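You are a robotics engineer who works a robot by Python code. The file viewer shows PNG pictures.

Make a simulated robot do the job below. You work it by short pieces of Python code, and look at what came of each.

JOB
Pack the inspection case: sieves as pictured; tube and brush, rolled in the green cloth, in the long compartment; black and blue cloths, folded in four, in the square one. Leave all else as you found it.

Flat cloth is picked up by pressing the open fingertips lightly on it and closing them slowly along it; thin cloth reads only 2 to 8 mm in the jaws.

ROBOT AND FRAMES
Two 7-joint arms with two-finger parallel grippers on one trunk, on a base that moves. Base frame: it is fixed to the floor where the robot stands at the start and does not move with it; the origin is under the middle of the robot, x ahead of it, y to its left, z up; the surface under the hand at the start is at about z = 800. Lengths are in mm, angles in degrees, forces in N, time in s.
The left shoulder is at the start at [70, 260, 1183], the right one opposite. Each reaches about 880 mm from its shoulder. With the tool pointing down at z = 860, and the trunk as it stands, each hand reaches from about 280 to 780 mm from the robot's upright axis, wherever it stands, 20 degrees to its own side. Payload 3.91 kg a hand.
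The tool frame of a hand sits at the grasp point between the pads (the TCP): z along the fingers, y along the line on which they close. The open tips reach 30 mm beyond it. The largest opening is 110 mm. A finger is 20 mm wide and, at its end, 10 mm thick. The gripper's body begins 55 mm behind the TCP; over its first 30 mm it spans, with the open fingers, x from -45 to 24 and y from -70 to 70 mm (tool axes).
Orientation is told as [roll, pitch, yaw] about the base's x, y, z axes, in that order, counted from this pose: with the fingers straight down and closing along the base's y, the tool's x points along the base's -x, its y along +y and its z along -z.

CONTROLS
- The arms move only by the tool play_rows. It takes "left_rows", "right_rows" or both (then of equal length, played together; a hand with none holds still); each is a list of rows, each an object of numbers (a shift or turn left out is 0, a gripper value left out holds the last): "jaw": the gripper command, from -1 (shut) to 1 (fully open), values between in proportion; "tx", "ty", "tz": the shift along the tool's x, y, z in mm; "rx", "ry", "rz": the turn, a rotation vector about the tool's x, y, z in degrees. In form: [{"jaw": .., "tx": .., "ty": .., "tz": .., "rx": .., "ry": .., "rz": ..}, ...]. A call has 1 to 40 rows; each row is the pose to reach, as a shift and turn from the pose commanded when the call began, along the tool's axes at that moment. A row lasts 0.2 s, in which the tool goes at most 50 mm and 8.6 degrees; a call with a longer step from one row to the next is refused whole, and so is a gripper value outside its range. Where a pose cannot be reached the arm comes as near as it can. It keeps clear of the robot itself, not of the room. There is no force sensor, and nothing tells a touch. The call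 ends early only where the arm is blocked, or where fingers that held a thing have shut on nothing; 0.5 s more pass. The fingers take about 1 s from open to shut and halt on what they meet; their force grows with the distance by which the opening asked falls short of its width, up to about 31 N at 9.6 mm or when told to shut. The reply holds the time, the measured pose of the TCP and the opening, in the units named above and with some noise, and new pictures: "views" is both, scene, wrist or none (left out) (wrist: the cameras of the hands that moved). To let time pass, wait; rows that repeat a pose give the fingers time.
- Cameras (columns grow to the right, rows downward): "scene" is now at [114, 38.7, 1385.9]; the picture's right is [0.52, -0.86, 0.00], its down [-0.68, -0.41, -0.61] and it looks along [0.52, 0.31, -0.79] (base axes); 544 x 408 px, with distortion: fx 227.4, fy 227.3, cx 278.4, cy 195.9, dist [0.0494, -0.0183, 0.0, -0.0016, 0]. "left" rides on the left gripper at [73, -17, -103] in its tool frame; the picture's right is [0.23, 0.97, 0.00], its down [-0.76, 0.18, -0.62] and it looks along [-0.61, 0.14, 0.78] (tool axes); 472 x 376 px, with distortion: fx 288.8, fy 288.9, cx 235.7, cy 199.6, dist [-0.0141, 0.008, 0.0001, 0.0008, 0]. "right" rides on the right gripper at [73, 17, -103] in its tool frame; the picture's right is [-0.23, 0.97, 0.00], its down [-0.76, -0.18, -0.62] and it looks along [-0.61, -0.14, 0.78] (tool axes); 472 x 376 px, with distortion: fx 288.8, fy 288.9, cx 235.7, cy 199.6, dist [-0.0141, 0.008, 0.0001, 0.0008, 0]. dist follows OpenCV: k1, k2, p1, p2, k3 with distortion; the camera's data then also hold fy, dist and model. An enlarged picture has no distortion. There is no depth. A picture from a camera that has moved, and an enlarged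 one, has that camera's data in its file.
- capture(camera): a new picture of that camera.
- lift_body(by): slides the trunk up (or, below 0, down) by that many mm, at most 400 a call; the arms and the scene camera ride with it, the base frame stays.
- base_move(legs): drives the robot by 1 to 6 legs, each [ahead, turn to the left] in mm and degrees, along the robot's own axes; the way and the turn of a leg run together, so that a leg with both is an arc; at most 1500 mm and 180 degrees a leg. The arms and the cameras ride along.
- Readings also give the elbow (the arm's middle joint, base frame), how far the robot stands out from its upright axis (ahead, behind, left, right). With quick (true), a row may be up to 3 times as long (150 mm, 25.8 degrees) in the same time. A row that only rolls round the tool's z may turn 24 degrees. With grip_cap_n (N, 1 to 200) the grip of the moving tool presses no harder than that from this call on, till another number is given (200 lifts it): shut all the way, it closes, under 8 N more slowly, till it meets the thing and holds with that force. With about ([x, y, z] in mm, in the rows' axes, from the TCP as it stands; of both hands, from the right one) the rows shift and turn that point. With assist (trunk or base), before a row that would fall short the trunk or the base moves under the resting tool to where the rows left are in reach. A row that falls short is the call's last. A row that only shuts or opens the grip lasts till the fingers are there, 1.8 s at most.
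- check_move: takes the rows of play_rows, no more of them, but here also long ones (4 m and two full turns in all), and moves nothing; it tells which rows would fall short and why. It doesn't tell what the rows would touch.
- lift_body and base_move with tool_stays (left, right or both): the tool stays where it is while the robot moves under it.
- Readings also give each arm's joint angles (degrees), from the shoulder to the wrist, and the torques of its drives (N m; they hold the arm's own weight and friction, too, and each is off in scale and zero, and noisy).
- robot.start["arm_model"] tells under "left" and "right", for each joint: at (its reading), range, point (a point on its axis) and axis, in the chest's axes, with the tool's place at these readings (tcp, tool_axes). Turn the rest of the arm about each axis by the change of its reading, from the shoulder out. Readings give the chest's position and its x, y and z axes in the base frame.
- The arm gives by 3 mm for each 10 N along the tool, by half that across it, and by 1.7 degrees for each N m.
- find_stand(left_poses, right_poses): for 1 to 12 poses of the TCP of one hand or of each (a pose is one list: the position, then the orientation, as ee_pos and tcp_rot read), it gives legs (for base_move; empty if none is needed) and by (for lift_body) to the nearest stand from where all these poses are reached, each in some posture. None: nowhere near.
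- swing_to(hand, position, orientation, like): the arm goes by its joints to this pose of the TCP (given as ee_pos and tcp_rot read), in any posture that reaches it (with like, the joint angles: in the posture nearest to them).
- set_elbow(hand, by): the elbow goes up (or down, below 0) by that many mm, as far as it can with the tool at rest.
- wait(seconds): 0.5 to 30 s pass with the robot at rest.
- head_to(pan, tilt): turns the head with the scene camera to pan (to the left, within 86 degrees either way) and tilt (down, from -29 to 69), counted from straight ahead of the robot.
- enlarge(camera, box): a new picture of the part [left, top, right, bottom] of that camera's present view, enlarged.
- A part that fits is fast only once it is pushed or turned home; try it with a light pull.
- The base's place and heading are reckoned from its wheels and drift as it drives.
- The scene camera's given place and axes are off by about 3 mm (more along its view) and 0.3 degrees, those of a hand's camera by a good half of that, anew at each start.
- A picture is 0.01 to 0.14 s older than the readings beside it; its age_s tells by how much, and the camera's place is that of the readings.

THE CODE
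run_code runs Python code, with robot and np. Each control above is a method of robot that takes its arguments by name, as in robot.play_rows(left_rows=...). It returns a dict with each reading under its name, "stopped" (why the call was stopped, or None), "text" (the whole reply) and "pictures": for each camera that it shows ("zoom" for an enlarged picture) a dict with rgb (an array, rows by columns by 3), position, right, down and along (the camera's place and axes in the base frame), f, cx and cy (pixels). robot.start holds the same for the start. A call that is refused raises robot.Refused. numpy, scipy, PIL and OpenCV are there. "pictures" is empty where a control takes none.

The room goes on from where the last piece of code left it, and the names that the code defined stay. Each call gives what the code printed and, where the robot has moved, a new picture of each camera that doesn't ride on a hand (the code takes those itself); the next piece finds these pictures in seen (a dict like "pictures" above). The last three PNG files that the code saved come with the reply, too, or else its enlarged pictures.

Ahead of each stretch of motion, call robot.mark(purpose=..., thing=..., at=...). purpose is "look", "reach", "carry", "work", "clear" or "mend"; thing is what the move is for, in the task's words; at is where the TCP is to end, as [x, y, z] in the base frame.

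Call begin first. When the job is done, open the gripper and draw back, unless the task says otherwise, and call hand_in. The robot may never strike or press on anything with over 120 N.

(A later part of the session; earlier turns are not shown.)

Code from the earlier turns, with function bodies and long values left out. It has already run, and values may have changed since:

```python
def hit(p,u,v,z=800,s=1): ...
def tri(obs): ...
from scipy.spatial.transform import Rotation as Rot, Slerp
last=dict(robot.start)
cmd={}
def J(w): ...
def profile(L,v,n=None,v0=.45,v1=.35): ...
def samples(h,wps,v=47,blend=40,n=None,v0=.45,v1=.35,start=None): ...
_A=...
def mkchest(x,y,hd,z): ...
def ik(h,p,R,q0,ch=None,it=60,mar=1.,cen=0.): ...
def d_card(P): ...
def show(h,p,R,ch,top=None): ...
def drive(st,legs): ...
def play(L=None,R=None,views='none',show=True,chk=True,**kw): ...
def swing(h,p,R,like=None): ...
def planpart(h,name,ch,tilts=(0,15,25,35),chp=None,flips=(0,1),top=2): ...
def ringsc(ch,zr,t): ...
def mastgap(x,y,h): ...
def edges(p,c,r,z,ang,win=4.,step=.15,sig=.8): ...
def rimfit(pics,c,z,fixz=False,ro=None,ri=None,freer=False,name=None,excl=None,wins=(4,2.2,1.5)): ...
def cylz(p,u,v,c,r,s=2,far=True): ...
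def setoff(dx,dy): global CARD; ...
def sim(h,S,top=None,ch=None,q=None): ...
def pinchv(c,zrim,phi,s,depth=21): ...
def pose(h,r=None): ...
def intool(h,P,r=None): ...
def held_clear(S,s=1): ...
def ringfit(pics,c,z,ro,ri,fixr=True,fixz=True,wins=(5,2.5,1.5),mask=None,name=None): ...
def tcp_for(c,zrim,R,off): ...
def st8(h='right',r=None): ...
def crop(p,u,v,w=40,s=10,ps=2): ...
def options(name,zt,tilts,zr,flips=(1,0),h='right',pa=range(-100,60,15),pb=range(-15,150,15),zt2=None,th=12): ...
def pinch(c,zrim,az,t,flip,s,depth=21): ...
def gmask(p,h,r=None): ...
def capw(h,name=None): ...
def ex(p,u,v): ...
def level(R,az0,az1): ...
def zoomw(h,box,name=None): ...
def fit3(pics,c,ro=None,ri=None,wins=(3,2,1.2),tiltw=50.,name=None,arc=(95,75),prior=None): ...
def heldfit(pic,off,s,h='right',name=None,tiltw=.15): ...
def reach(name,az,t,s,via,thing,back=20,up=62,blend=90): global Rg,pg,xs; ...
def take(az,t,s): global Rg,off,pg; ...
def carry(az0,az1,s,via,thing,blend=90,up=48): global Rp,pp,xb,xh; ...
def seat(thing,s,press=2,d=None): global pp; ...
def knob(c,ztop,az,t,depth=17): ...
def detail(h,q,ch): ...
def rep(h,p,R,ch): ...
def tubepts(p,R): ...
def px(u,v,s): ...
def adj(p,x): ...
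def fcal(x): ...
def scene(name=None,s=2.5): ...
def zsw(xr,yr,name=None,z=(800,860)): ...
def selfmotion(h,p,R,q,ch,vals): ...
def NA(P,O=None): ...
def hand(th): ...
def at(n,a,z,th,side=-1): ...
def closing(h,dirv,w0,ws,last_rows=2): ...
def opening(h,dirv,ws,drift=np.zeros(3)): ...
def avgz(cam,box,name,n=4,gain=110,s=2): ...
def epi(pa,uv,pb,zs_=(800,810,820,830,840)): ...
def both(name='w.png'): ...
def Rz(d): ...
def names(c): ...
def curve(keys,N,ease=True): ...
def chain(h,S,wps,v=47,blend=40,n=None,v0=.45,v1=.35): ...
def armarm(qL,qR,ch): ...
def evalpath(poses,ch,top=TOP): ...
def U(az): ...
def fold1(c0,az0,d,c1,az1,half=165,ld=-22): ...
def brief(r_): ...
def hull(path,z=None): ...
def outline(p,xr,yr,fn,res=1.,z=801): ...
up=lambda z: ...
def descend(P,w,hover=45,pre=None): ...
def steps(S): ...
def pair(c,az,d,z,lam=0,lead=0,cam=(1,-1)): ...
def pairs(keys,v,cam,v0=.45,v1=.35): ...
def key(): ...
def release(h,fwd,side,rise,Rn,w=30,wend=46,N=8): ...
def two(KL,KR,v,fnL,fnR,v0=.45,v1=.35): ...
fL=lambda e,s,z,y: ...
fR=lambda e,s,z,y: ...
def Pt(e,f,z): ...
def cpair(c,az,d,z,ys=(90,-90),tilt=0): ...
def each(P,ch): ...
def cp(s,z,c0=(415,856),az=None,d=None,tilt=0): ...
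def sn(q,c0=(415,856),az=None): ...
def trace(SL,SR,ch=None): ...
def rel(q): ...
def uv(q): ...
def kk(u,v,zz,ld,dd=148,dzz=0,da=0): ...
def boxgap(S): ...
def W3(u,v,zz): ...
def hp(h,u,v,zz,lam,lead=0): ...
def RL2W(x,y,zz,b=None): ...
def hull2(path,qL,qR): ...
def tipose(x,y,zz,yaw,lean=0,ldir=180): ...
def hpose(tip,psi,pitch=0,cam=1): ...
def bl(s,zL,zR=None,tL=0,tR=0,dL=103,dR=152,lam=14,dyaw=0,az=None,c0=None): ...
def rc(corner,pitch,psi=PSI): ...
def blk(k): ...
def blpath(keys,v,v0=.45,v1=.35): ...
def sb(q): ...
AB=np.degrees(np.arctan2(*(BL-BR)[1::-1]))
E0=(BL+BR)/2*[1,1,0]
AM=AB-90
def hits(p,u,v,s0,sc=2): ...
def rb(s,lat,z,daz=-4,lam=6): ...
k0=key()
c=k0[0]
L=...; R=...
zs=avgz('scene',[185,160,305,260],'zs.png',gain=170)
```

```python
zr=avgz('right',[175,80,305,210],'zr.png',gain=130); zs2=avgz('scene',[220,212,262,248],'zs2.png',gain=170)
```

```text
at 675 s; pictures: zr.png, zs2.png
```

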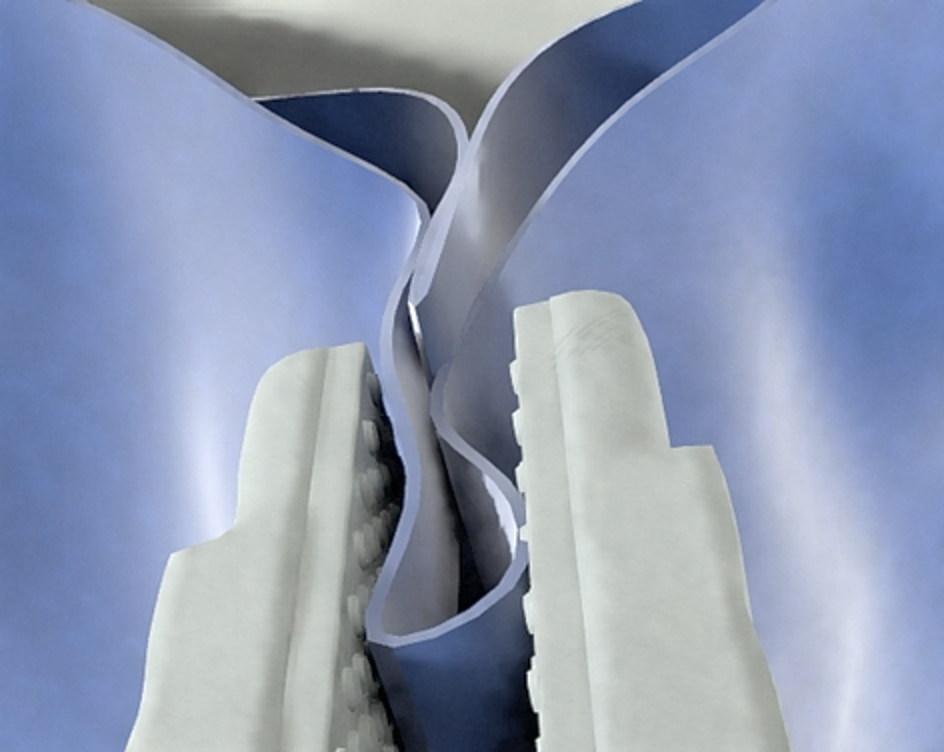

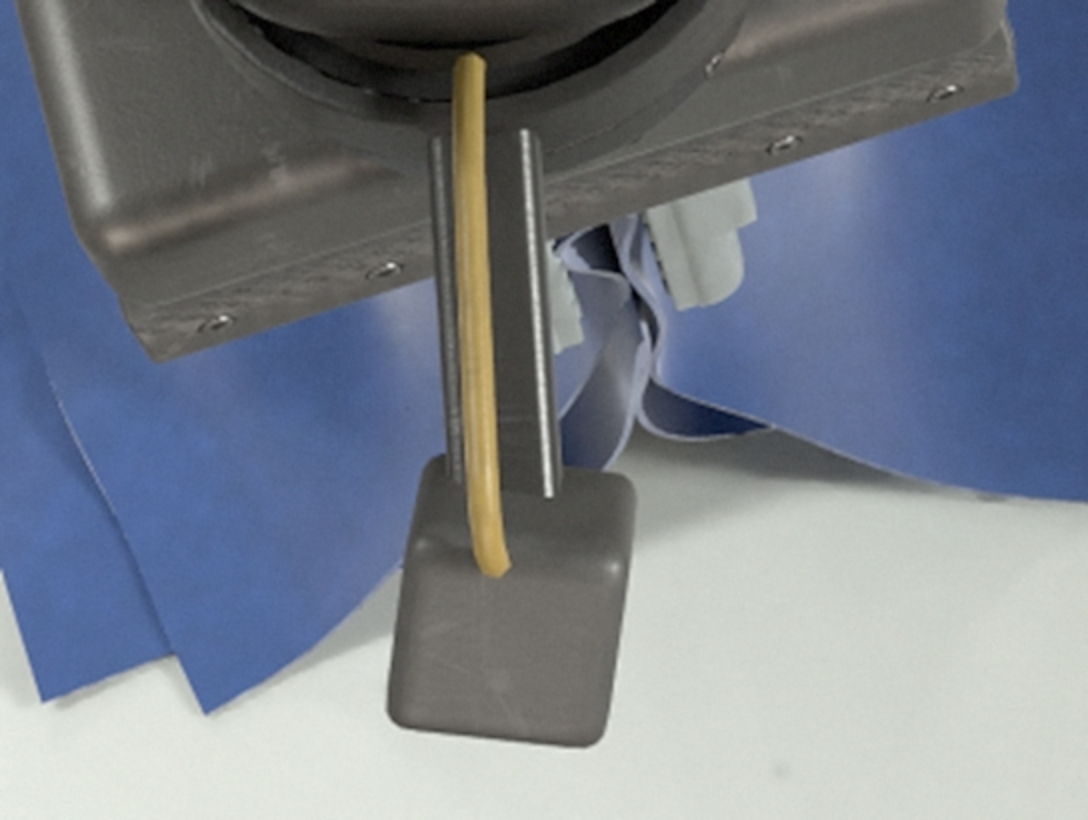

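```python
for nm,uv_ in [('topL',(386,683)),('lowL',(329,678)),('topR',(765,611)),('lowR',(833,533)),('farL',(232,371)),('farR',(775,244))]: print(nm, sb(hit(zs,*uv_,802,2)))
for nm,uv_ in [('low crest',(413,305)),('top crest a',(378,640)),('top crest b',(520,545)),('neckL',(385,330)),('neckR',(435,400)),('low foot L',(440,100)),('low foot R',(520,70))]:
    print(nm,[hits(zr,*uv_,s0) for s0 in (-2,-6,-10)])
print(sb(cmd['right'][0]+30*cmd['right'][1][:,2]),sb(cmd['left'][0]+30*cmd['left'][1][:,2]))
for a,b in [((413,305),(645,338)),((378,640),(620,215)),((520,545),(565,255))]:
    X,e=tri([(zr,*a,2),(zs2,*b,2)]); print(sb(X),e)
```

```text
topL [-16.  91. 802.]
lowL [ -6. 113. 802.]
topR [-40. -63. 802.]
lowR [ -17. -101.  802.]
farL [146. 121. 802.]
farR [ 125. -126.  802.]
low crest [array([ -2.,  12., 855.]), array([ -6.,  13., 862.]), array([-10.,  14., 869.])]
top crest a [array([ -2.,   9., 899.]), array([ -6.,  10., 904.]), array([-10.,  12., 908.])]
top crest b [array([ -2.,  20., 892.]), array([ -6.,  21., 897.]), array([-10.,  21., 902.])]
neckL [array([ -2.,  10., 858.]), array([ -6.,  11., 865.]), array([-10.,  12., 872.])]
neckR [array([ -2.,  14., 871.]), array([ -6.,  15., 877.]), array([-10.,  16., 883.])]
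low foot L [array([ -2.,  16., 815.]), array([ -6.,  17., 824.]), array([-10.,  17., 833.])]
low foot R [array([ -2.,  25., 813.]), array([ -6.,  25., 822.]), array([-10.,  25., 831.])]
[  5.  13. 864.] [148.  11. 872.]
[-13.  15. 873.] [0.3, 0.3]
[-12.  12. 911.] [0.4, 0.4]
[-11.  21. 903.] [0.2, 0.2]
at 675 s; pictures: none, as the robot has not moved
```

```python
robot.mark(purpose='mend',thing='blue cloth',at=rb(8,16,829)[0].round().tolist())
pL,RL=cmd['left']
n=7; L=[];R=[]
for f in profile(35,6,n):
    R.append(rb(5+3*f,13+3*f,864-35*f,-0.8-1.5*f)+(-1.,)); L.append((pL-up(14*f),RL,-1.))
play(L,R); zr=avgz('right',[160,70,320,220],'zr.png',gain=130); pl,pr=both('w.png')
```

```text
t 677.0 stopped None
  left [487.5, 971.4, 886.9] [-0.3, -6.1, -158.9] w 3.7 elb [372.0, 1146.0, 1235.0] q [73.9, 16.2, -100.9, 70.4, -72.3, -3.7, -15.9]
  right [350.6, 921.5, 858.6] [0.0, -5.9, 19.5] w 11.8 elb [343.0, 687.0, 1186.0] q [64.8, -16.7, -104.1, 69.8, -73.1, -25.8, 157.9]
  chest [-45.9, 800.5, 1343.3] base [-46.9, 802.1, 1.2]
at 678 s; pictures: scene, zr.png, w.png
```

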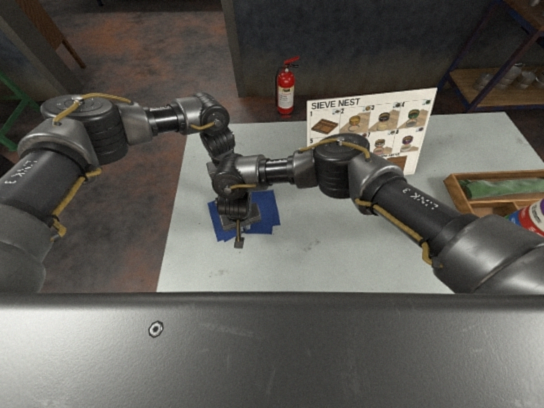

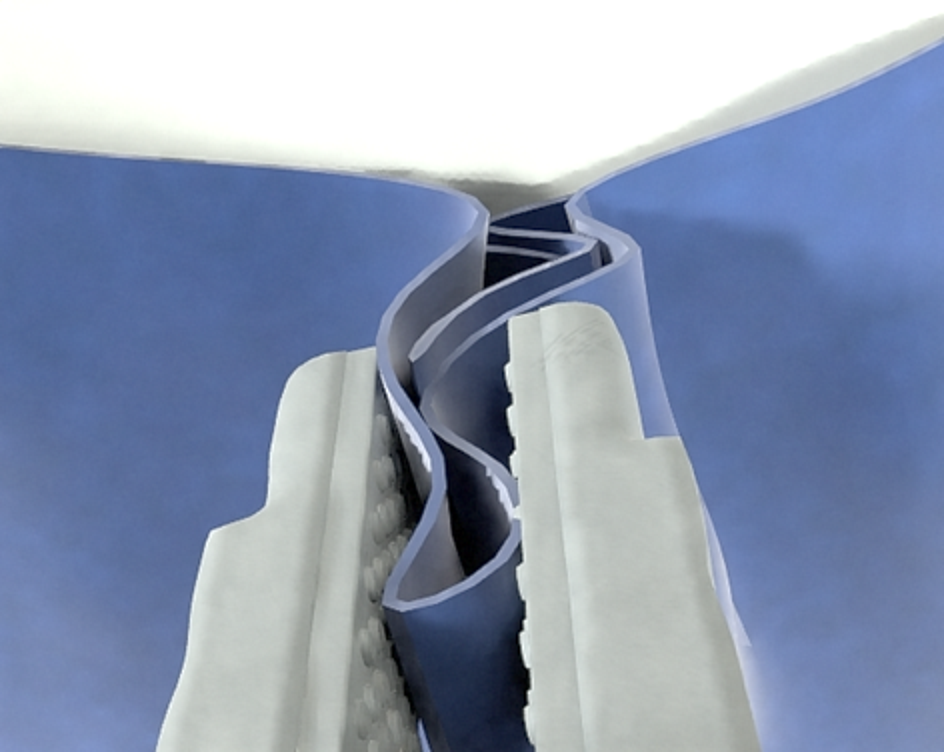

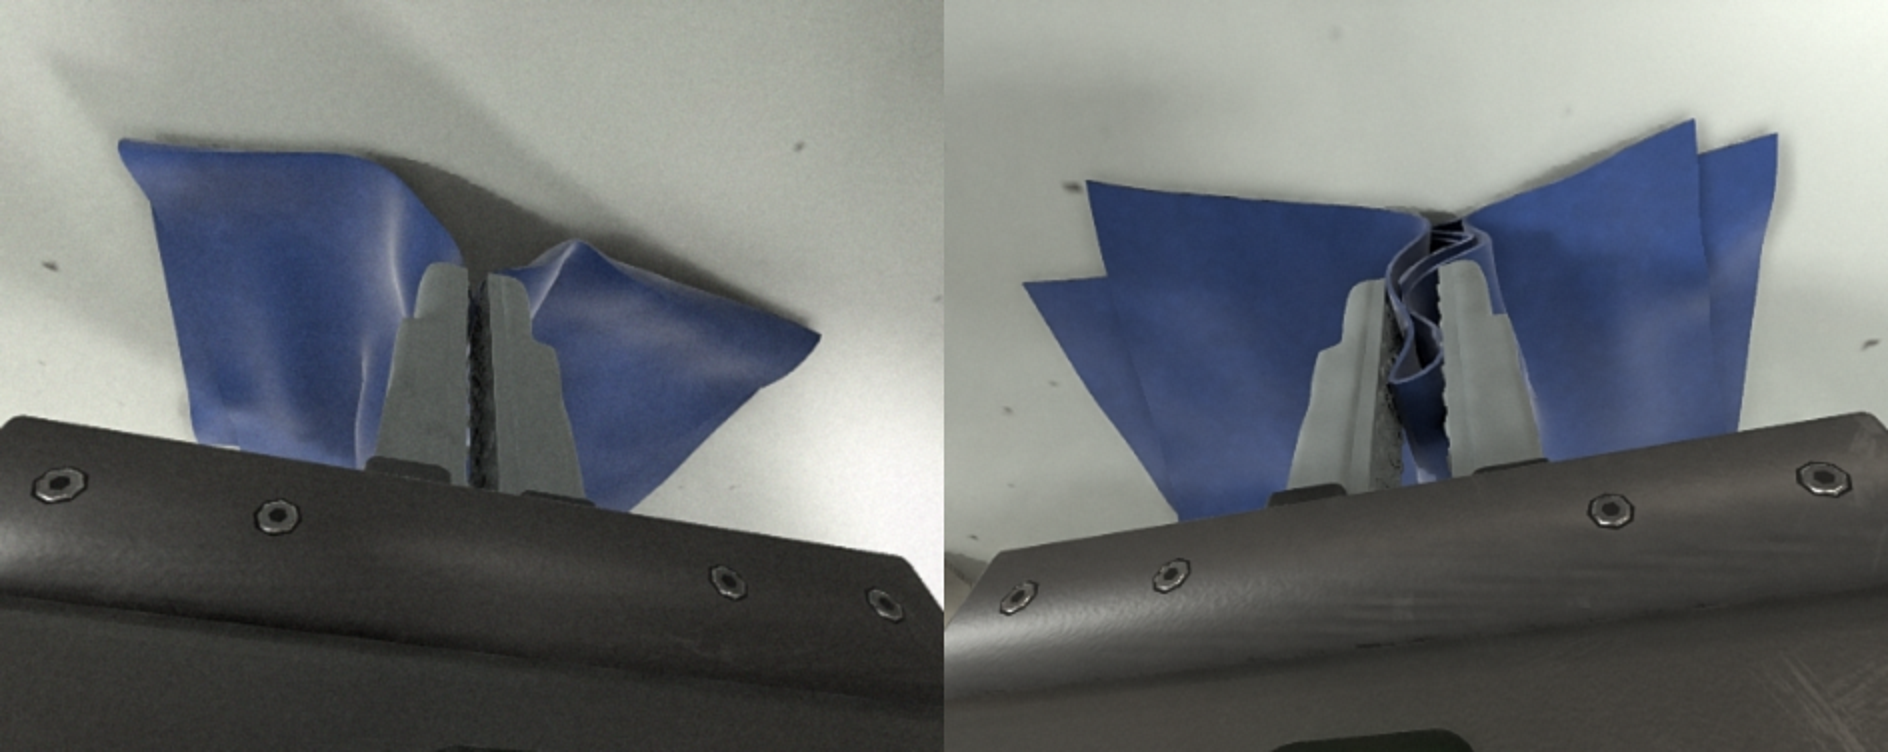

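```python
robot.mark(purpose='mend',thing='blue cloth',at=rb(6,17,803)[0].round().tolist())
pL,RL=cmd['left']
L=[];R=[]
for f in profile(30,8,5):
    R.append(rb(8-2*f,16,829+29*f,-2.3)+(-1.,)); L.append((pL+up(14*f),RL,-1.))
R+=[rb(6,16,858,-2.3)+(J(24),),rb(6,16,857,-2.3)+(J(40),),rb(6,16,855,-2.3)+(J(52),),rb(6,16,851,-2.3)+(J(54),),rb(6,16,843,-2.3)+(J(54),),rb(6,16,835,-2.3)+(J(54),)]
play(L,R); zr=avgz('right',[140,70,340,230],'zr.png',gain=130); pl,pr=both('w.png')
```

```text
t 680.7 stopped None
  left [487.4, 971.1, 900.6] [-0.3, -6.1, -158.8] w 3.7 elb [373.0, 1151.0, 1242.0] q [75.1, 16.9, -100.1, 72.6, -73.8, -3.5, -14.5]
  right [348.9, 919.9, 864.2] [-0.1, -5.9, 19.5] w 54.8 elb [347.0, 686.0, 1190.0] q [65.8, -16.5, -104.3, 71.7, -73.8, -25.3, 159.7]
  chest [-45.9, 800.4, 1342.1] base [-46.9, 802.1, 1.2]
at 681 s; pictures: scene, zr.png, w.png
```

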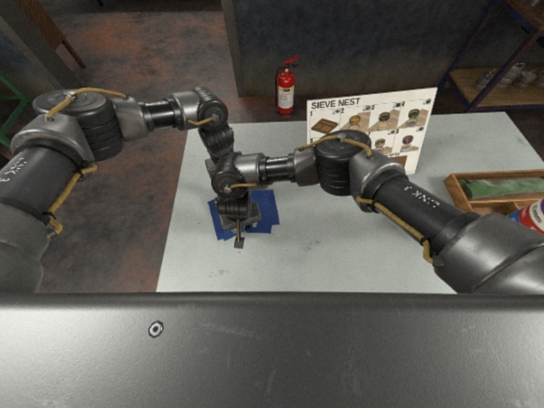

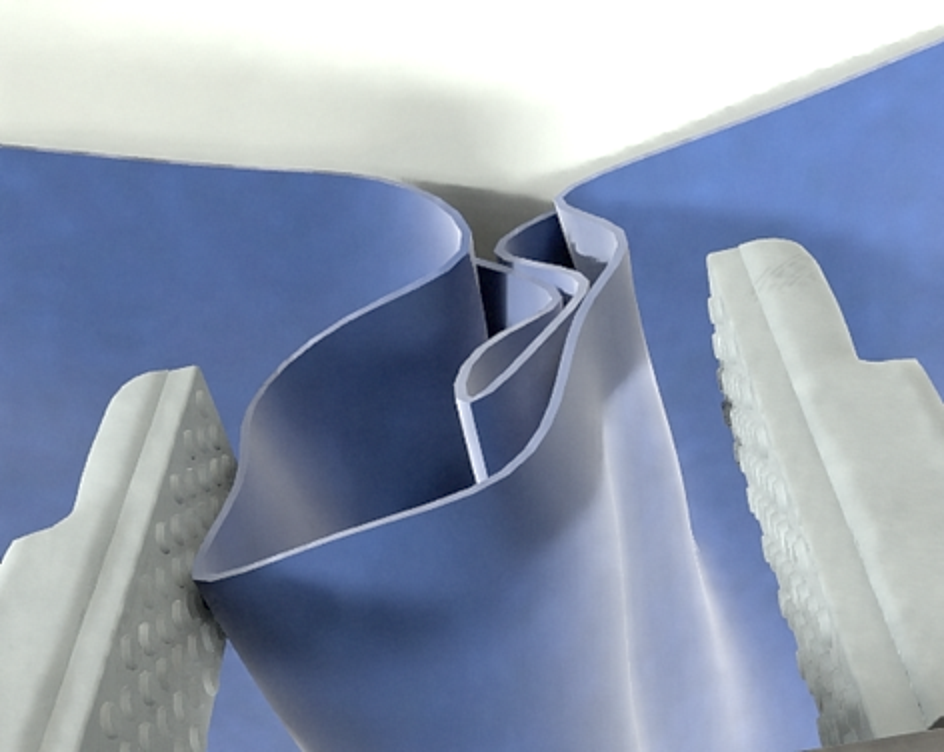

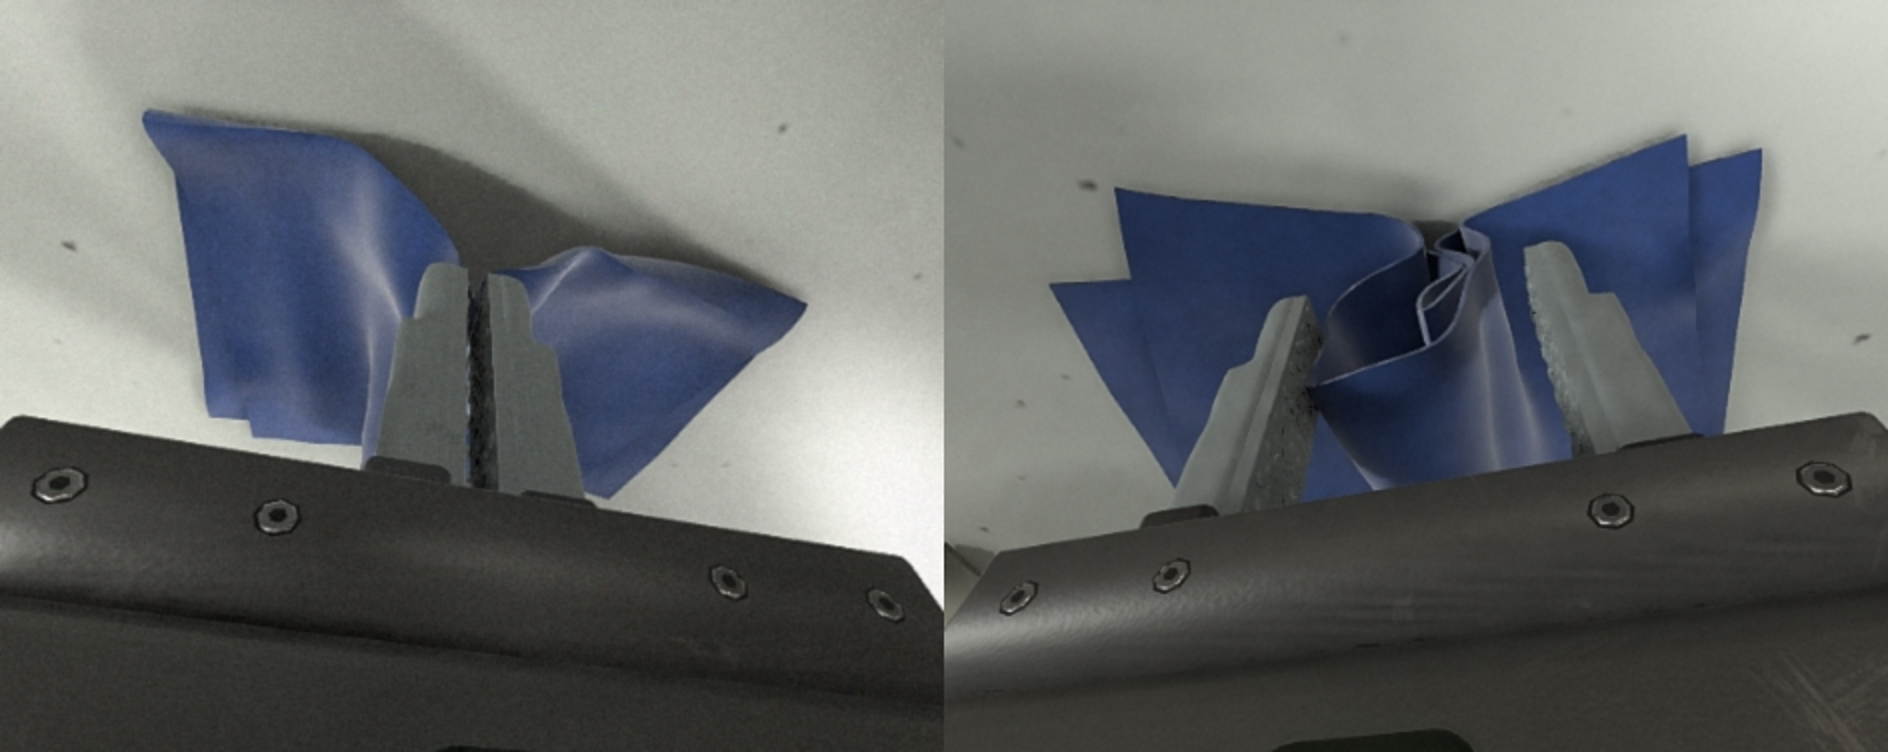

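```python
R=[rb(6,15,827,-2.3)+(J(57),),rb(6,14,819,-2.3)+(J(60),),rb(6,14,811,-2.3)+(J(60),),rb(6,14,805,-2.3)+(J(60),),rb(6,14,802.3,-2.3)+(J(60),),rb(6,14,802.3,-2.3)+(J(60),)]
R+=[rb(6+(w-60)/50*3,14,802.3,-2.3)+(J(w),) for w in (65,70,75,80,85,90,95,100,105,110)]
play(None,R); st8('right'); zr=avgz('right',[140,70,340,230],'zr.png',gain=130); pl,pr=both('w.png'); zs=avgz('scene',[185,160,305,260],'zs.png',gain=170)
```

```text
t 684.2 stopped None
  left [487.1, 971.2, 900.6] [-0.3, -6.1, -158.9] w 3.7 elb [373.0, 1151.0, 1242.0] q [75.1, 16.9, -100.1, 72.6, -73.8, -3.5, -14.5]
  right [351.6, 920.0, 833.0] [-0.2, -5.8, 19.6] w 109.9 elb [336.0, 689.0, 1173.0] q [62.8, -17.2, -106.5, 65.9, -69.4, -25.7, 154.3]
  chest [-46.2, 800.5, 1342.1] base [-46.9, 802.1, 1.2]
  cmd [352.6 920.3 832.1] meas-cmd [-1.  -0.3  0.9] rot err [-0.3  0.1 -0. ] w 109.9 tq [18.57, -6.05, 3.78, -1.45, 0.05, -0.1, -0.12]
at 684 s; pictures: scene, zr.png, w.png, zs.png
```

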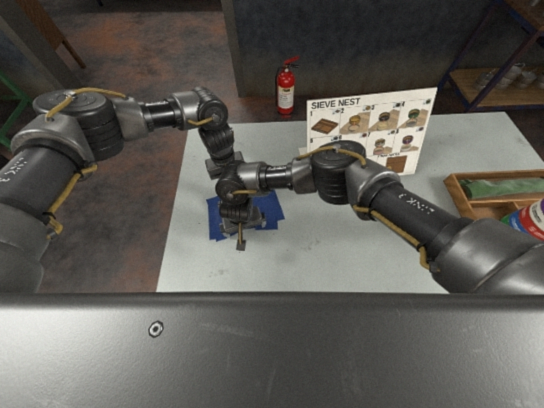

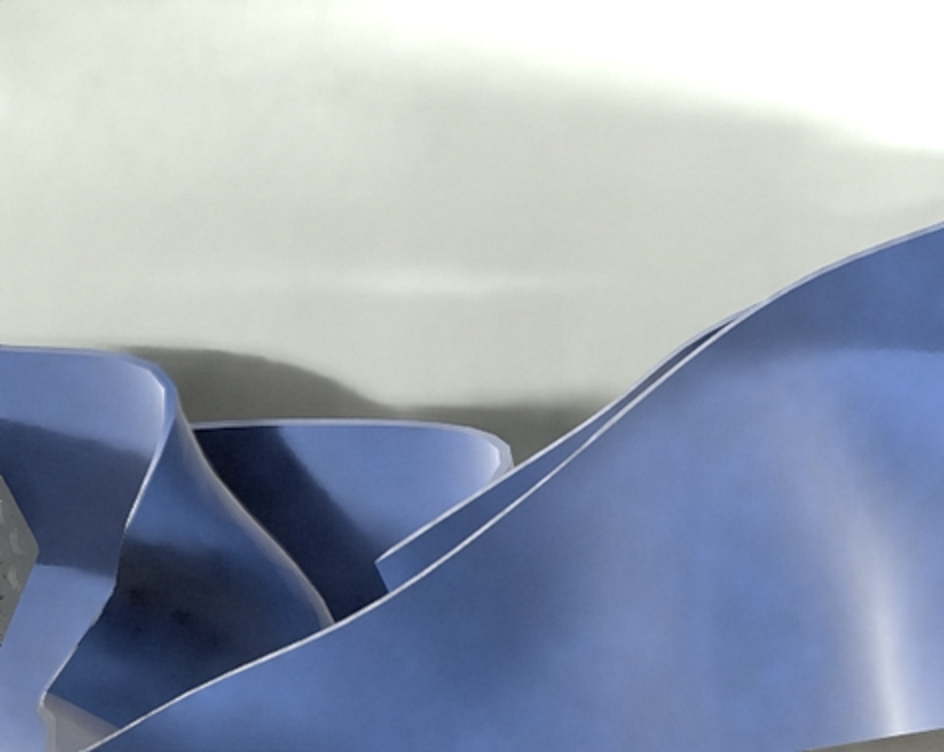

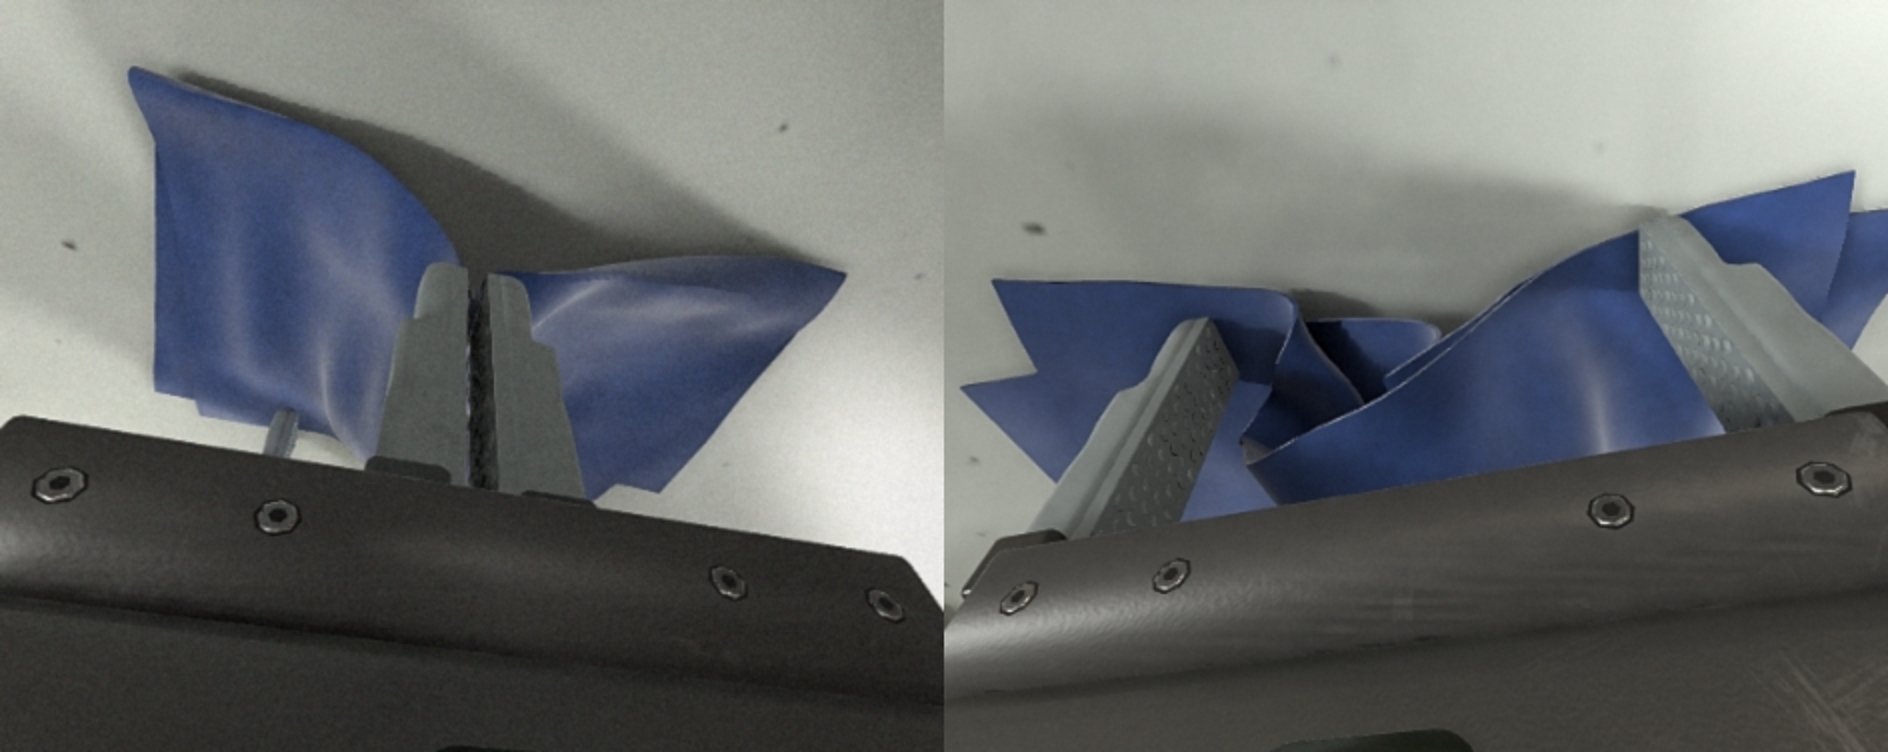

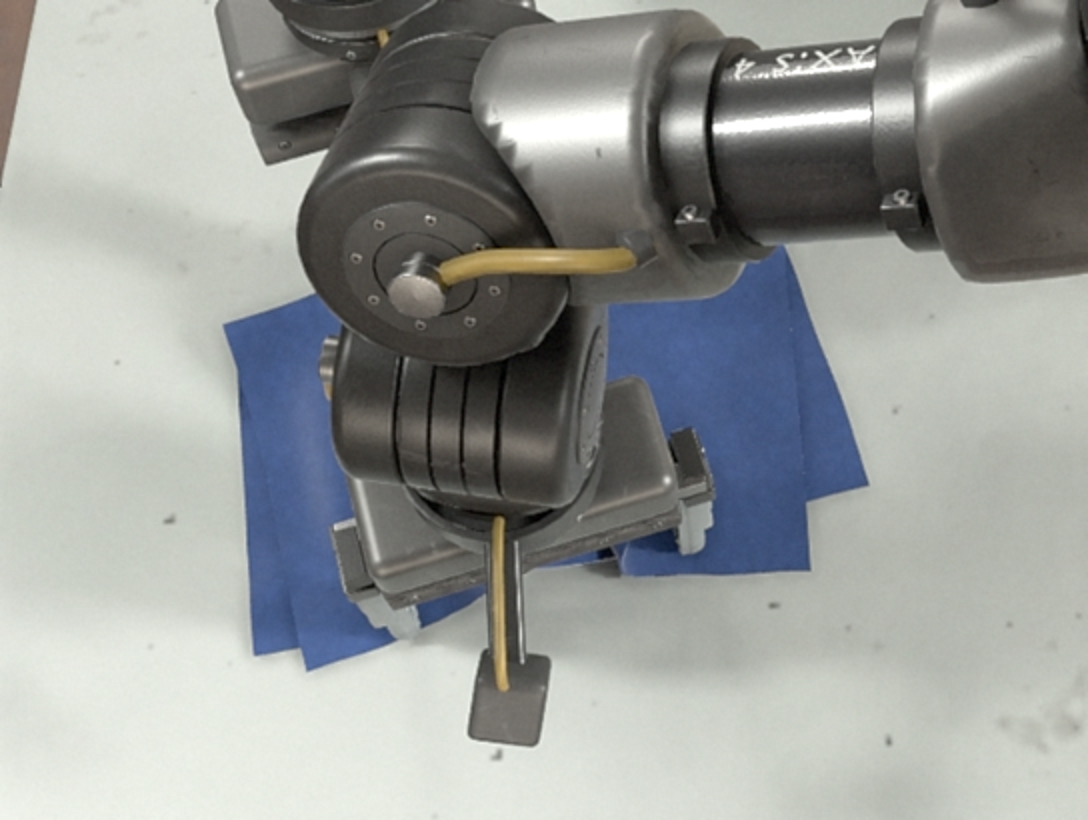

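```python
for nm,uv_ in [('topL',(307,671)),('lowL',(254,654)),('topR',(809,570)),('lowR',(868,485)),('farL',(224,325)),('farR',(783,246))]: print(nm, sb(hit(zs,*uv_,802,2)))
for nm,uv_ in [('topR',(993-944,280)),('lowR',(961-944,386)),('topL',(1855-944,171))]: print(nm, sb(hit(pr,*uv_,802,2)))
for nm,uv_ in [('farL',(130,68)),('farR',(847,274)),('lowL',(155,390)),('topL',(198,413))]: print(nm, sb(hit(pl,*uv_,803,2)))
for nm,uv_ in [('top crest',(1247-944,462)),('top foot R',(1295-944,295)),('low foot R',(1435-944,328)),('low crest',(1385-944,378)),('mid',(1500-944,300))]:
    print(nm,sb(hit(pr,*uv_,803,2)),[hits(pr,*uv_,s0) for s0 in (10,0,-10)])
```

```text
topL [ -1. 120. 802.]
lowL [ 14. 139. 802.]
topR [-30. -86. 802.]
lowR [  -3. -123.  802.]
farL [170. 120. 802.]
farR [ 122. -129.  802.]
topR [-28. -85. 802.]
lowR [  -1. -121.  802.]
topL [  1. 119. 802.]
farL [160. 122. 803.]
farR [ 146. -132.  803.]
lowL [ 17. 137. 803.]
topL [  6. 119. 803.]
top crest [ 53. -56. 803.] [array([ 10., -26., 845.]), array([ -0., -19., 854.]), array([-10., -12., 864.])]
top foot R [ -4. -14. 803.] [array([ 10., -23., 780.]), array([  0., -16., 797.]), array([-10., -10., 814.])]
low foot R [ 17.  18. 803.] [array([ 10.,  19., 812.]), array([ -0.,  21., 825.]), array([-10.,  23., 839.])]
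low crest [ 30.  -0. 803.] [array([ 10.,   6., 827.]), array([  0.,  10., 838.]), array([-10.,  13., 850.])]
mid [ 13.  36. 803.] [array([ 10.,  36., 807.]), array([  0.,  36., 821.]), array([-10.,  36., 835.])]
at 684 s; pictures: none, as the robot has not moved
```

```python
robot.mark(purpose='mend',thing='blue cloth',at=rb(24,125,802,-2,12)[0].round().tolist())
W=[rb(8,14,812,-2.3,6)+(J(110),),rb(-14,30,822,0,9)+(J(100),),rb(-18,70,822,3,12)+(J(40),),rb(8,104,818,4,12)+(J(2),),rb(15,106,810,4,12)+(-1.,)]
R=samples('right',W,v=20,blend=12,v1=.3)
R+=[rb(15,106,806,4,12)+(-1.,),rb(15,106,802,4,12)+(-1.,),rb(15,106,802,4,12)+(-1.,)]
R+=[rb(15+10*f,106+19*f,802,4-6*f,12)+(-1.,) for f in profile(22,5,6)]
T=trace([cmd['left']+(-1.,)]*len(R),R); print(len(R),min(t[0] for t in T),max(t[2] for t in T),T[-1][4]); print(sim('right',R))
play(None,R); st8('right'); pl,pr=both('w.png'); zs=avgz('scene',[185,160,305,260],'zs.png',gain=170)
```

```text
18 52 16.3 [24, -21, -63, 64, -25, -82, 71]
{'card': 231, 'low': 28, 'chest': 49, 'margin': 2, 'err': np.float64(16.3), 'q': [24, -21, -63, 64, -25, -82, 71]}
Traceback (most recent call last):
  File "code313", line 7, in <module>
    play(None,R); st8('right'); pl,pr=both('w.png'); zs=avgz('scene',[185,160,305,260],'zs.png',gain=170)
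    ~~~~^^^^^^^^
  File "code22", line 9, in play
    if 'fall short' in t: raise RuntimeError('NOT MOVED: '+t)
                          ^^^^^^^^^^^^^^^^^^^^^^^^^^^^^^^^^^^
RuntimeError: NOT MOVED: right hand would fall short: row 5, 6, 7, 8, 9, 10, 11, 12, 13, 14, 15, 16, 17, 18 (row 5: the arm would meet the robot's body; short by 5.0 mm and 0.0 degrees; no clear posture reaches the last pose from here; it does with the tool turned by [28.0, 10.0, 6.0] degrees about the base axes; with assist the robot looks for a place from which the rows are in reach)
at 684 s; pictures: scene
```

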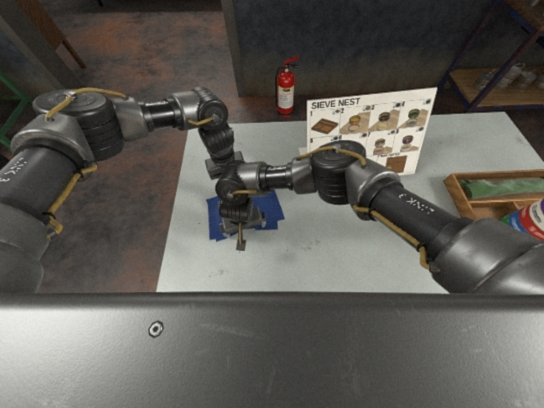

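```python
b=last['robot x, y, heading']; zc=last['chest position'][2]
for back in (80,110,140):
  for ln,ld in ((12,AM+180),(18,AM+225),(25,AM+245)):
    ch=mkchest(b[0]-back,b[1],b[2],zc); q=np.array(last['right_joint angles']); qL=np.array(last['left_joint angles'])
    for k in np.linspace(0,back,6):
        c_=mkchest(b[0]-k,b[1],b[2],zc); q,e=ik('right',*cmd['right'],q,c_,it=30,mar=2); qL,eL=ik('left',*cmd['left'],qL,c_,it=30,mar=2)
    q0=q.copy(); S=[]
    for f in np.linspace(0,1,10):
        p_=E0+U(AM)*(9+16*f)+U(AB)*(14+111*f); S.append(tipose(p_[0],p_[1],802,AM-2,6+(ln-6)*f,AM+180+(ld-AM-180)*f)+(-1,))
    print(back,ln,q0.round(),qL.round(),sim('right',S,ch=ch,q=q))
print(_A['right']['rg'])
```

```text
80 12 [  65.  -20. -108.   46.  -64.  -15.  138.] [  77.    3. -108.   36.  -72.   12.  -34.] {'card': 227, 'low': 24, 'chest': 105, 'margin': 2, 'err': np.float64(35.5), 'q': [31, -21, -54, 54, -30, -75, 70]}
80 18 [  65.  -20. -108.   46.  -64.  -15.  138.] [  77.    3. -108.   36.  -72.   12.  -34.] {'card': 227, 'low': 14, 'chest': 153, 'margin': 2, 'err': np.float64(3.6), 'q': [43, -21, -63, 44, -48, -50, 94]}
80 25 [  65.  -20. -108.   46.  -64.  -15.  138.] [  77.    3. -108.   36.  -72.   12.  -34.] {'card': 227, 'low': 1, 'chest': 199, 'margin': 3, 'err': np.float64(0.0), 'q': [60, -20, -105, 45, -44, -7, 132]}
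110 12 [ 57. -21. -78.  30. -65. -37. 109.] [  78.   -7. -140.   21.  -58.   43.  -26.] {'card': 227, 'low': 25, 'chest': 140, 'margin': 2, 'err': np.float64(42.1), 'q': [39, -21, -57, 47, -40, -67, 81]}
110 18 [ 57. -21. -78.  30. -65. -37. 109.] [  78.   -7. -140.   21.  -58.   43.  -26.] {'card': 227, 'low': 11, 'chest': 161, 'margin': 2, 'err': np.float64(25.0), 'q': [47, -21, -63, 37, -50, -45, 94]}
110 25 [ 57. -21. -78.  30. -65. -37. 109.] [  78.   -7. -140.   21.  -58.   43.  -26.] {'card': 227, 'low': 1, 'chest': 181, 'margin': 2, 'err': np.float64(4.5), 'q': [49, -21, -64, 32, -50, -30, 92]}
140 12 [ 48. -21. -44.  29. -45. -65.  70.] [  82.   -4. -145.   33.  -43.   44.  -11.] {'card': 227, 'low': 26, 'chest': 153, 'margin': 2, 'err': np.float64(48.8), 'q': [41, -21, -56, 43, -38, -63, 78]}
140 18 [ 48. -21. -44.  29. -45. -65.  70.] [  82.   -4. -145.   33.  -43.   44.  -11.] {'card': 227, 'low': 12, 'chest': 172, 'margin': 2, 'err': np.float64(40.8), 'q': [47, -21, -55, 33, -46, -47, 84]}
140 25 [ 48. -21. -44.  29. -45. -65.  70.] [  82.   -4. -145.   33.  -43.   44.  -11.] {'card': 227, 'low': 2, 'chest': 171, 'margin': 2, 'err': np.float64(16.1), 'q': [49, -21, -58, 29, -47, -31, 84]}
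[[ -66.  170.]
 [ -23.  147.]
 [-147.  147.]
 [   2.  144.]
 [ -84.   84.]
 [-115.  115.]
 [-172.  172.]]
at 684 s; pictures: none, as the robot has not moved
```

```python
robot.mark(purpose='mend',thing='blue cloth',at=rb(11,-109,802,12,12)[0].round().tolist())
W=[rb(7,13,812,-2.3,6)+(J(110),),rb(-24,0,820,0,8)+(J(104),),rb(-28,-45,822,2,11)+(J(36),),rb(-13,-71,818,3,12)+(J(2),),rb(-7,-72,810,3,12)+(-1.,)]
R=samples('right',W,v=17,blend=10,v1=.3)
R+=[rb(-7,-72,806,3,12)+(-1.,),rb(-7,-72,802,3,12)+(-1.,),rb(-7,-72,802,3,12)+(-1.,)]
R+=[rb(-7+17*f,-72-36*f,802,3+10*f,12)+(-1.,) for f in profile(40,7,8)]
T=trace([cmd['left']+(-1.,)]*len(R),R); print(len(R),min(t[0] for t in T),max(t[2] for t in T),T[-1][4]); print(sim('right',R))
print([round((r[2]+1)*55) for r in R])
play(None,R); st8('right'); pl,pr=both('w.png'); zs=avgz('scene',[185,160,305,260],'zs.png',gain=170)
```

```text
21 53 0.2 [67, 4, -111, 87, -58, -30, 135]
{'card': 132, 'low': 31, 'chest': 121, 'margin': 6, 'err': np.float64(0.2), 'q': [67, 4, -111, 87, -58, -30, 135]}
[33, 1, 1, 1, 0, 0, 0, 0, 0, 0, 0, 0, 0, 0, 0, 0, 0, 0, 0, 0, 0]
t 689.0 stopped None
  left [487.0, 971.3, 900.7] [-0.3, -6.0, -158.9] w 3.7 elb [373.0, 1150.0, 1242.1] q [75.0, 16.8, -100.1, 72.3, -73.7, -3.5, -14.6]
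  right [396.0, 805.1, 832.8] [0.1, -12.0, 34.8] w 0.0 elb [375.0, 554.0, 1187.0] q [67.2, 3.7, -110.7, 87.1, -57.6, -30.4, 135.6]
  chest [-46.5, 800.6, 1343.6] base [-46.9, 802.1, 1.2]
  cmd [396.9 804.9 831.3] meas-cmd [-0.9  0.2  1.5] rot err [ 0.1  0.1 -0.1] w 0.0 tq [19.74, -1.83, 3.58, -1.06, -0.19, -0.16, -0.13]
at 689 s; pictures: scene, w.png, zs.png
```

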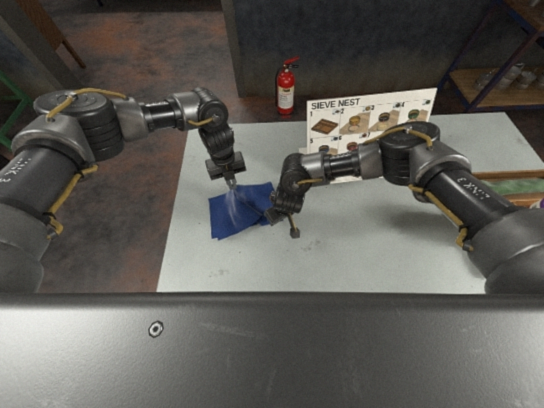

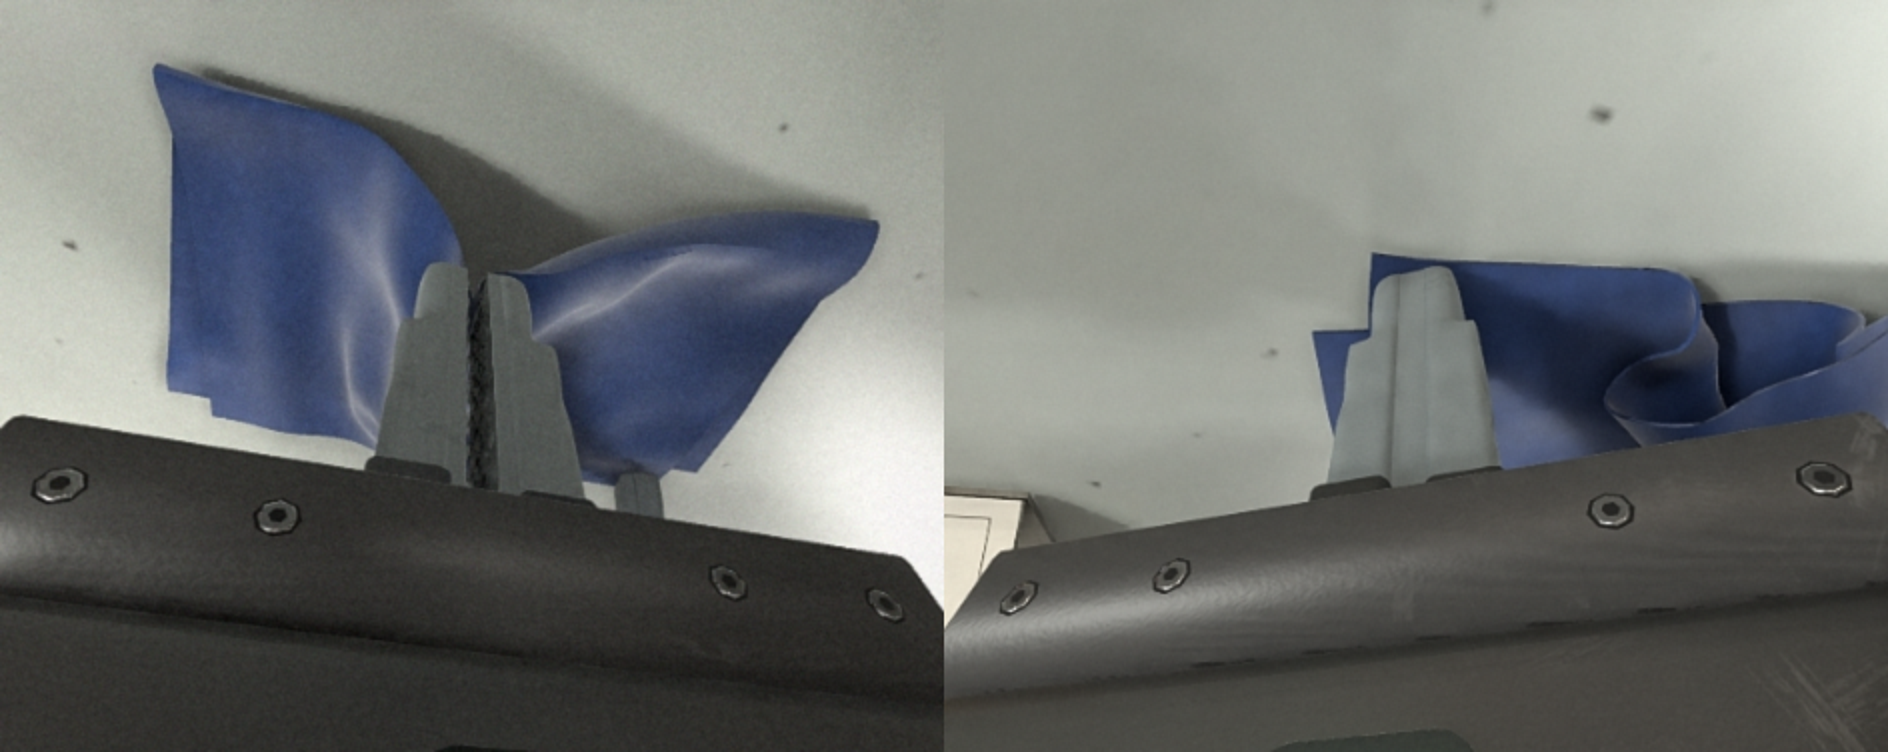

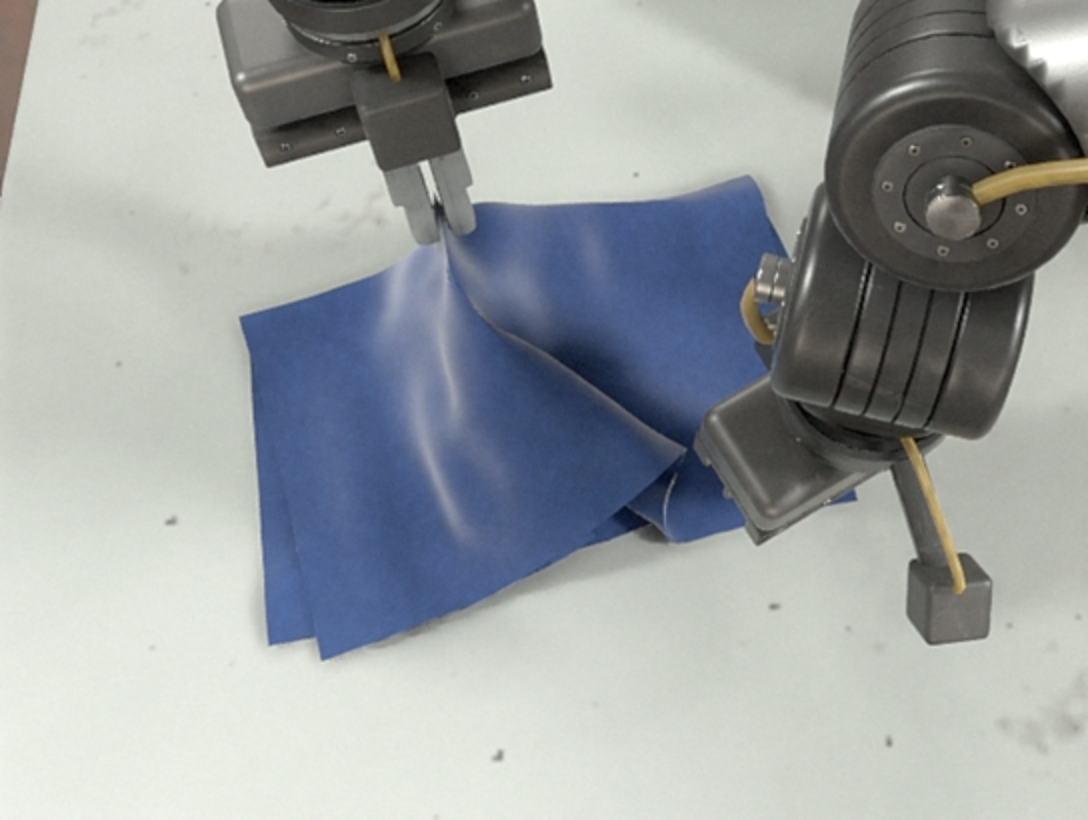

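```python
for nm,uv_ in [('topL',(322,659)),('lowL',(269,644)),('farL',(241,317)),('farR',(750,177)),('topR',(857,500)),('top foot R',(672,541))]: print(nm, sb(hit(zs,*uv_,802,2)))
for nm,uv_ in [('topR',(1372-944,254)),('lowR',(1312-944,332)),('top foot R',(1690-944,280)),('low foot R',(1858-944,312))]: print(nm, sb(hit(pr,*uv_,802,2)))
for nm,uv_ in [('farL',(157,64)),('farR',(878,222)),('lowL',(168,389)),('topL',(211,416))]: print(nm, sb(hit(pl,*uv_,803,2)))
X,e=tri([(pr,1608-944,402,2),(zs,684,453,2)]); print('crest',sb(X),e)
zr=avgz('right',[290,100,472,240],'zr.png',gain=130)
```

```text
topL [  3. 114. 802.]
lowL [ 16. 133. 802.]
farL [172. 112. 802.]
farR [ 164. -128.  802.]
topR [  -7. -116.  802.]
top foot R [  2. -36. 802.]
topR [  -6. -117.  802.]
lowR [  19. -135.  802.]
top foot R [  5. -35. 802.]
low foot R [ 18.  19. 802.]
farL [163. 114. 803.]
farR [ 167. -129.  803.]
lowL [ 19. 131. 803.]
topL [  5. 113. 803.]
crest [ 33. -53. 819.] [1.0, 1.0]
at 689 s; pictures: zr.png
```

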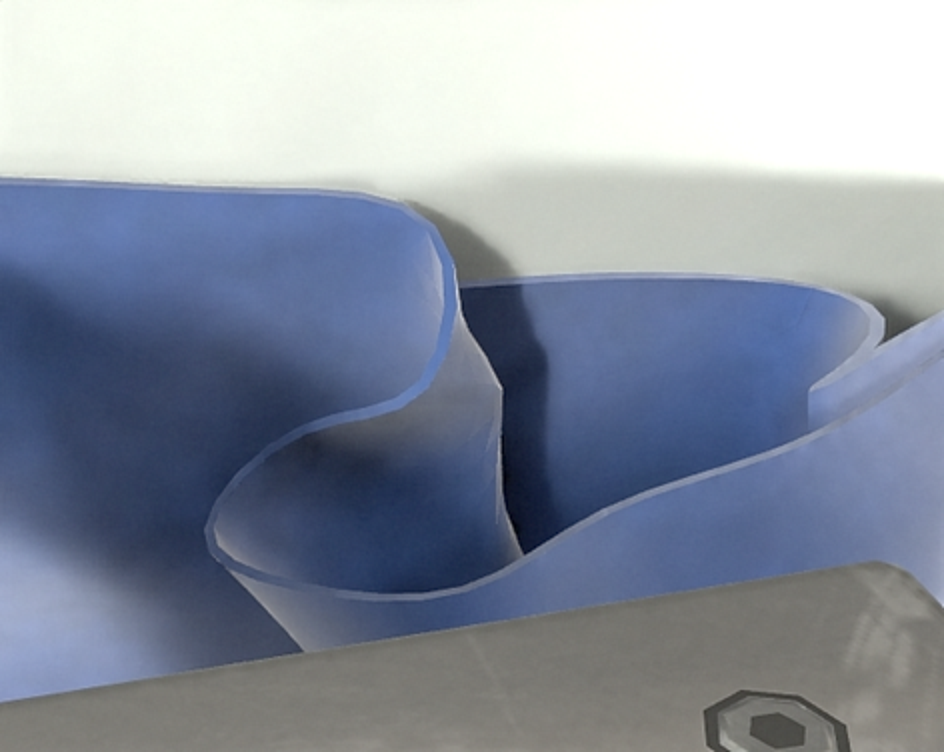

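```python
def lb(s,lat,z,daz=0,lam=6):
    q=E0+U(AM)*s+U(AB)*lat; return tipose(q[0],q[1],z,AM+180+daz,lam,AM+daz)
print(lb(148,11,872,-0.8)[0],cmd['left'][0])
robot.mark(purpose='mend',thing='blue cloth',at=lb(86,95,802)[0].round().tolist())
pL,RL=cmd['left']
L=[(pL-up(5),RL,-1.),(pL-up(10),RL,J(14)),(pL-up(12),RL,J(28)),(pL-up(10),RL,J(30))]
L+=samples('left',[lb(158,16,892,-1)+(30,),lb(140,70,885,-1)+(16,),lb(90,95,835,-1)+(0,),lb(86,95,810,-1)+(0,)],v=28,blend=25,start=L[-1][:2],v1=.3)
L=L[:4]+[(a,b,max(c,J(30)) if i<3 else c) for i,(a,b,c) in enumerate(L[4:])]
R=samples('right',[rb(10,-108,822,12,11)+(0,),rb(70,-103,826,4,6)+(0,),rb(78,-103,810,2,6)+(0,)],n=len(L),blend=12,v1=.3)
for z in (806,802.2,802.2): L.append(lb(86,95,z,-1)+(-1.,)); R.append(rb(78,-103,z,2)+(-1.,))
T=trace(L,R); print(len(R),min(t[0] for t in T),max(t[2] for t in T),max(t[1] for t in T)); print(sim('right',R),sim('left',L))
print([round((r[2]+1)*55) for r in L])
play(L,R); st8('right'); st8('left'); pl,pr=both('w.png'); zs=avgz('scene',[185,160,305,260],'zs.png',gain=170)
```

```text
[488.6 971.6 901.8] [488.5 972.  901.8]
16 41 0.2 0.1
{'card': 101, 'low': 34, 'chest': 189, 'margin': 16, 'err': np.float64(0.2), 'q': [68, -7, -108, 60, -62, -16, 134]} {'card': 213, 'low': 34, 'chest': 272, 'margin': 9, 'err': np.float64(0.1), 'q': [66, 29, -102, 88, -67, -14, -13]}
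[0, 14, 28, 30, 30, 30, 30, 16, 10, 5, 0, 0, 0, 0, 0, 0]
t 692.5 stopped None
  left [398.3, 1026.1, 833.4] [-0.2, -5.9, -159.4] w 0.0 elb [334.0, 1221.0, 1206.0] q [68.3, 28.1, -106.4, 89.0, -64.0, -12.9, -11.1]
  right [459.9, 836.7, 833.1] [0.2, -5.9, 23.8] w 0.0 elb [369.0, 622.0, 1193.0] q [67.6, -6.5, -106.8, 60.2, -62.4, -16.5, 133.7]
  chest [-47.3, 800.0, 1343.3] base [-46.9, 802.1, 1.2]
  cmd [460.4 837.3 832. ] meas-cmd [-0.5 -0.6  1.1] rot err [ 0.1  0.2 -0.1] w 0.0 tq [20.59, -4.19, 3.3, -1.8, -0.04, 0.11, -0.08]
  cmd [ 399.7 1026.3  832. ] meas-cmd [-1.4 -0.2  1.4] rot err [ 0.2 -0.  -0.3] w 0.0 tq [14.09, 0.13, 3.77, 1.13, 0.2, -0.05, 0.03]
at 692 s; pictures: scene, w.png, zs.png
```

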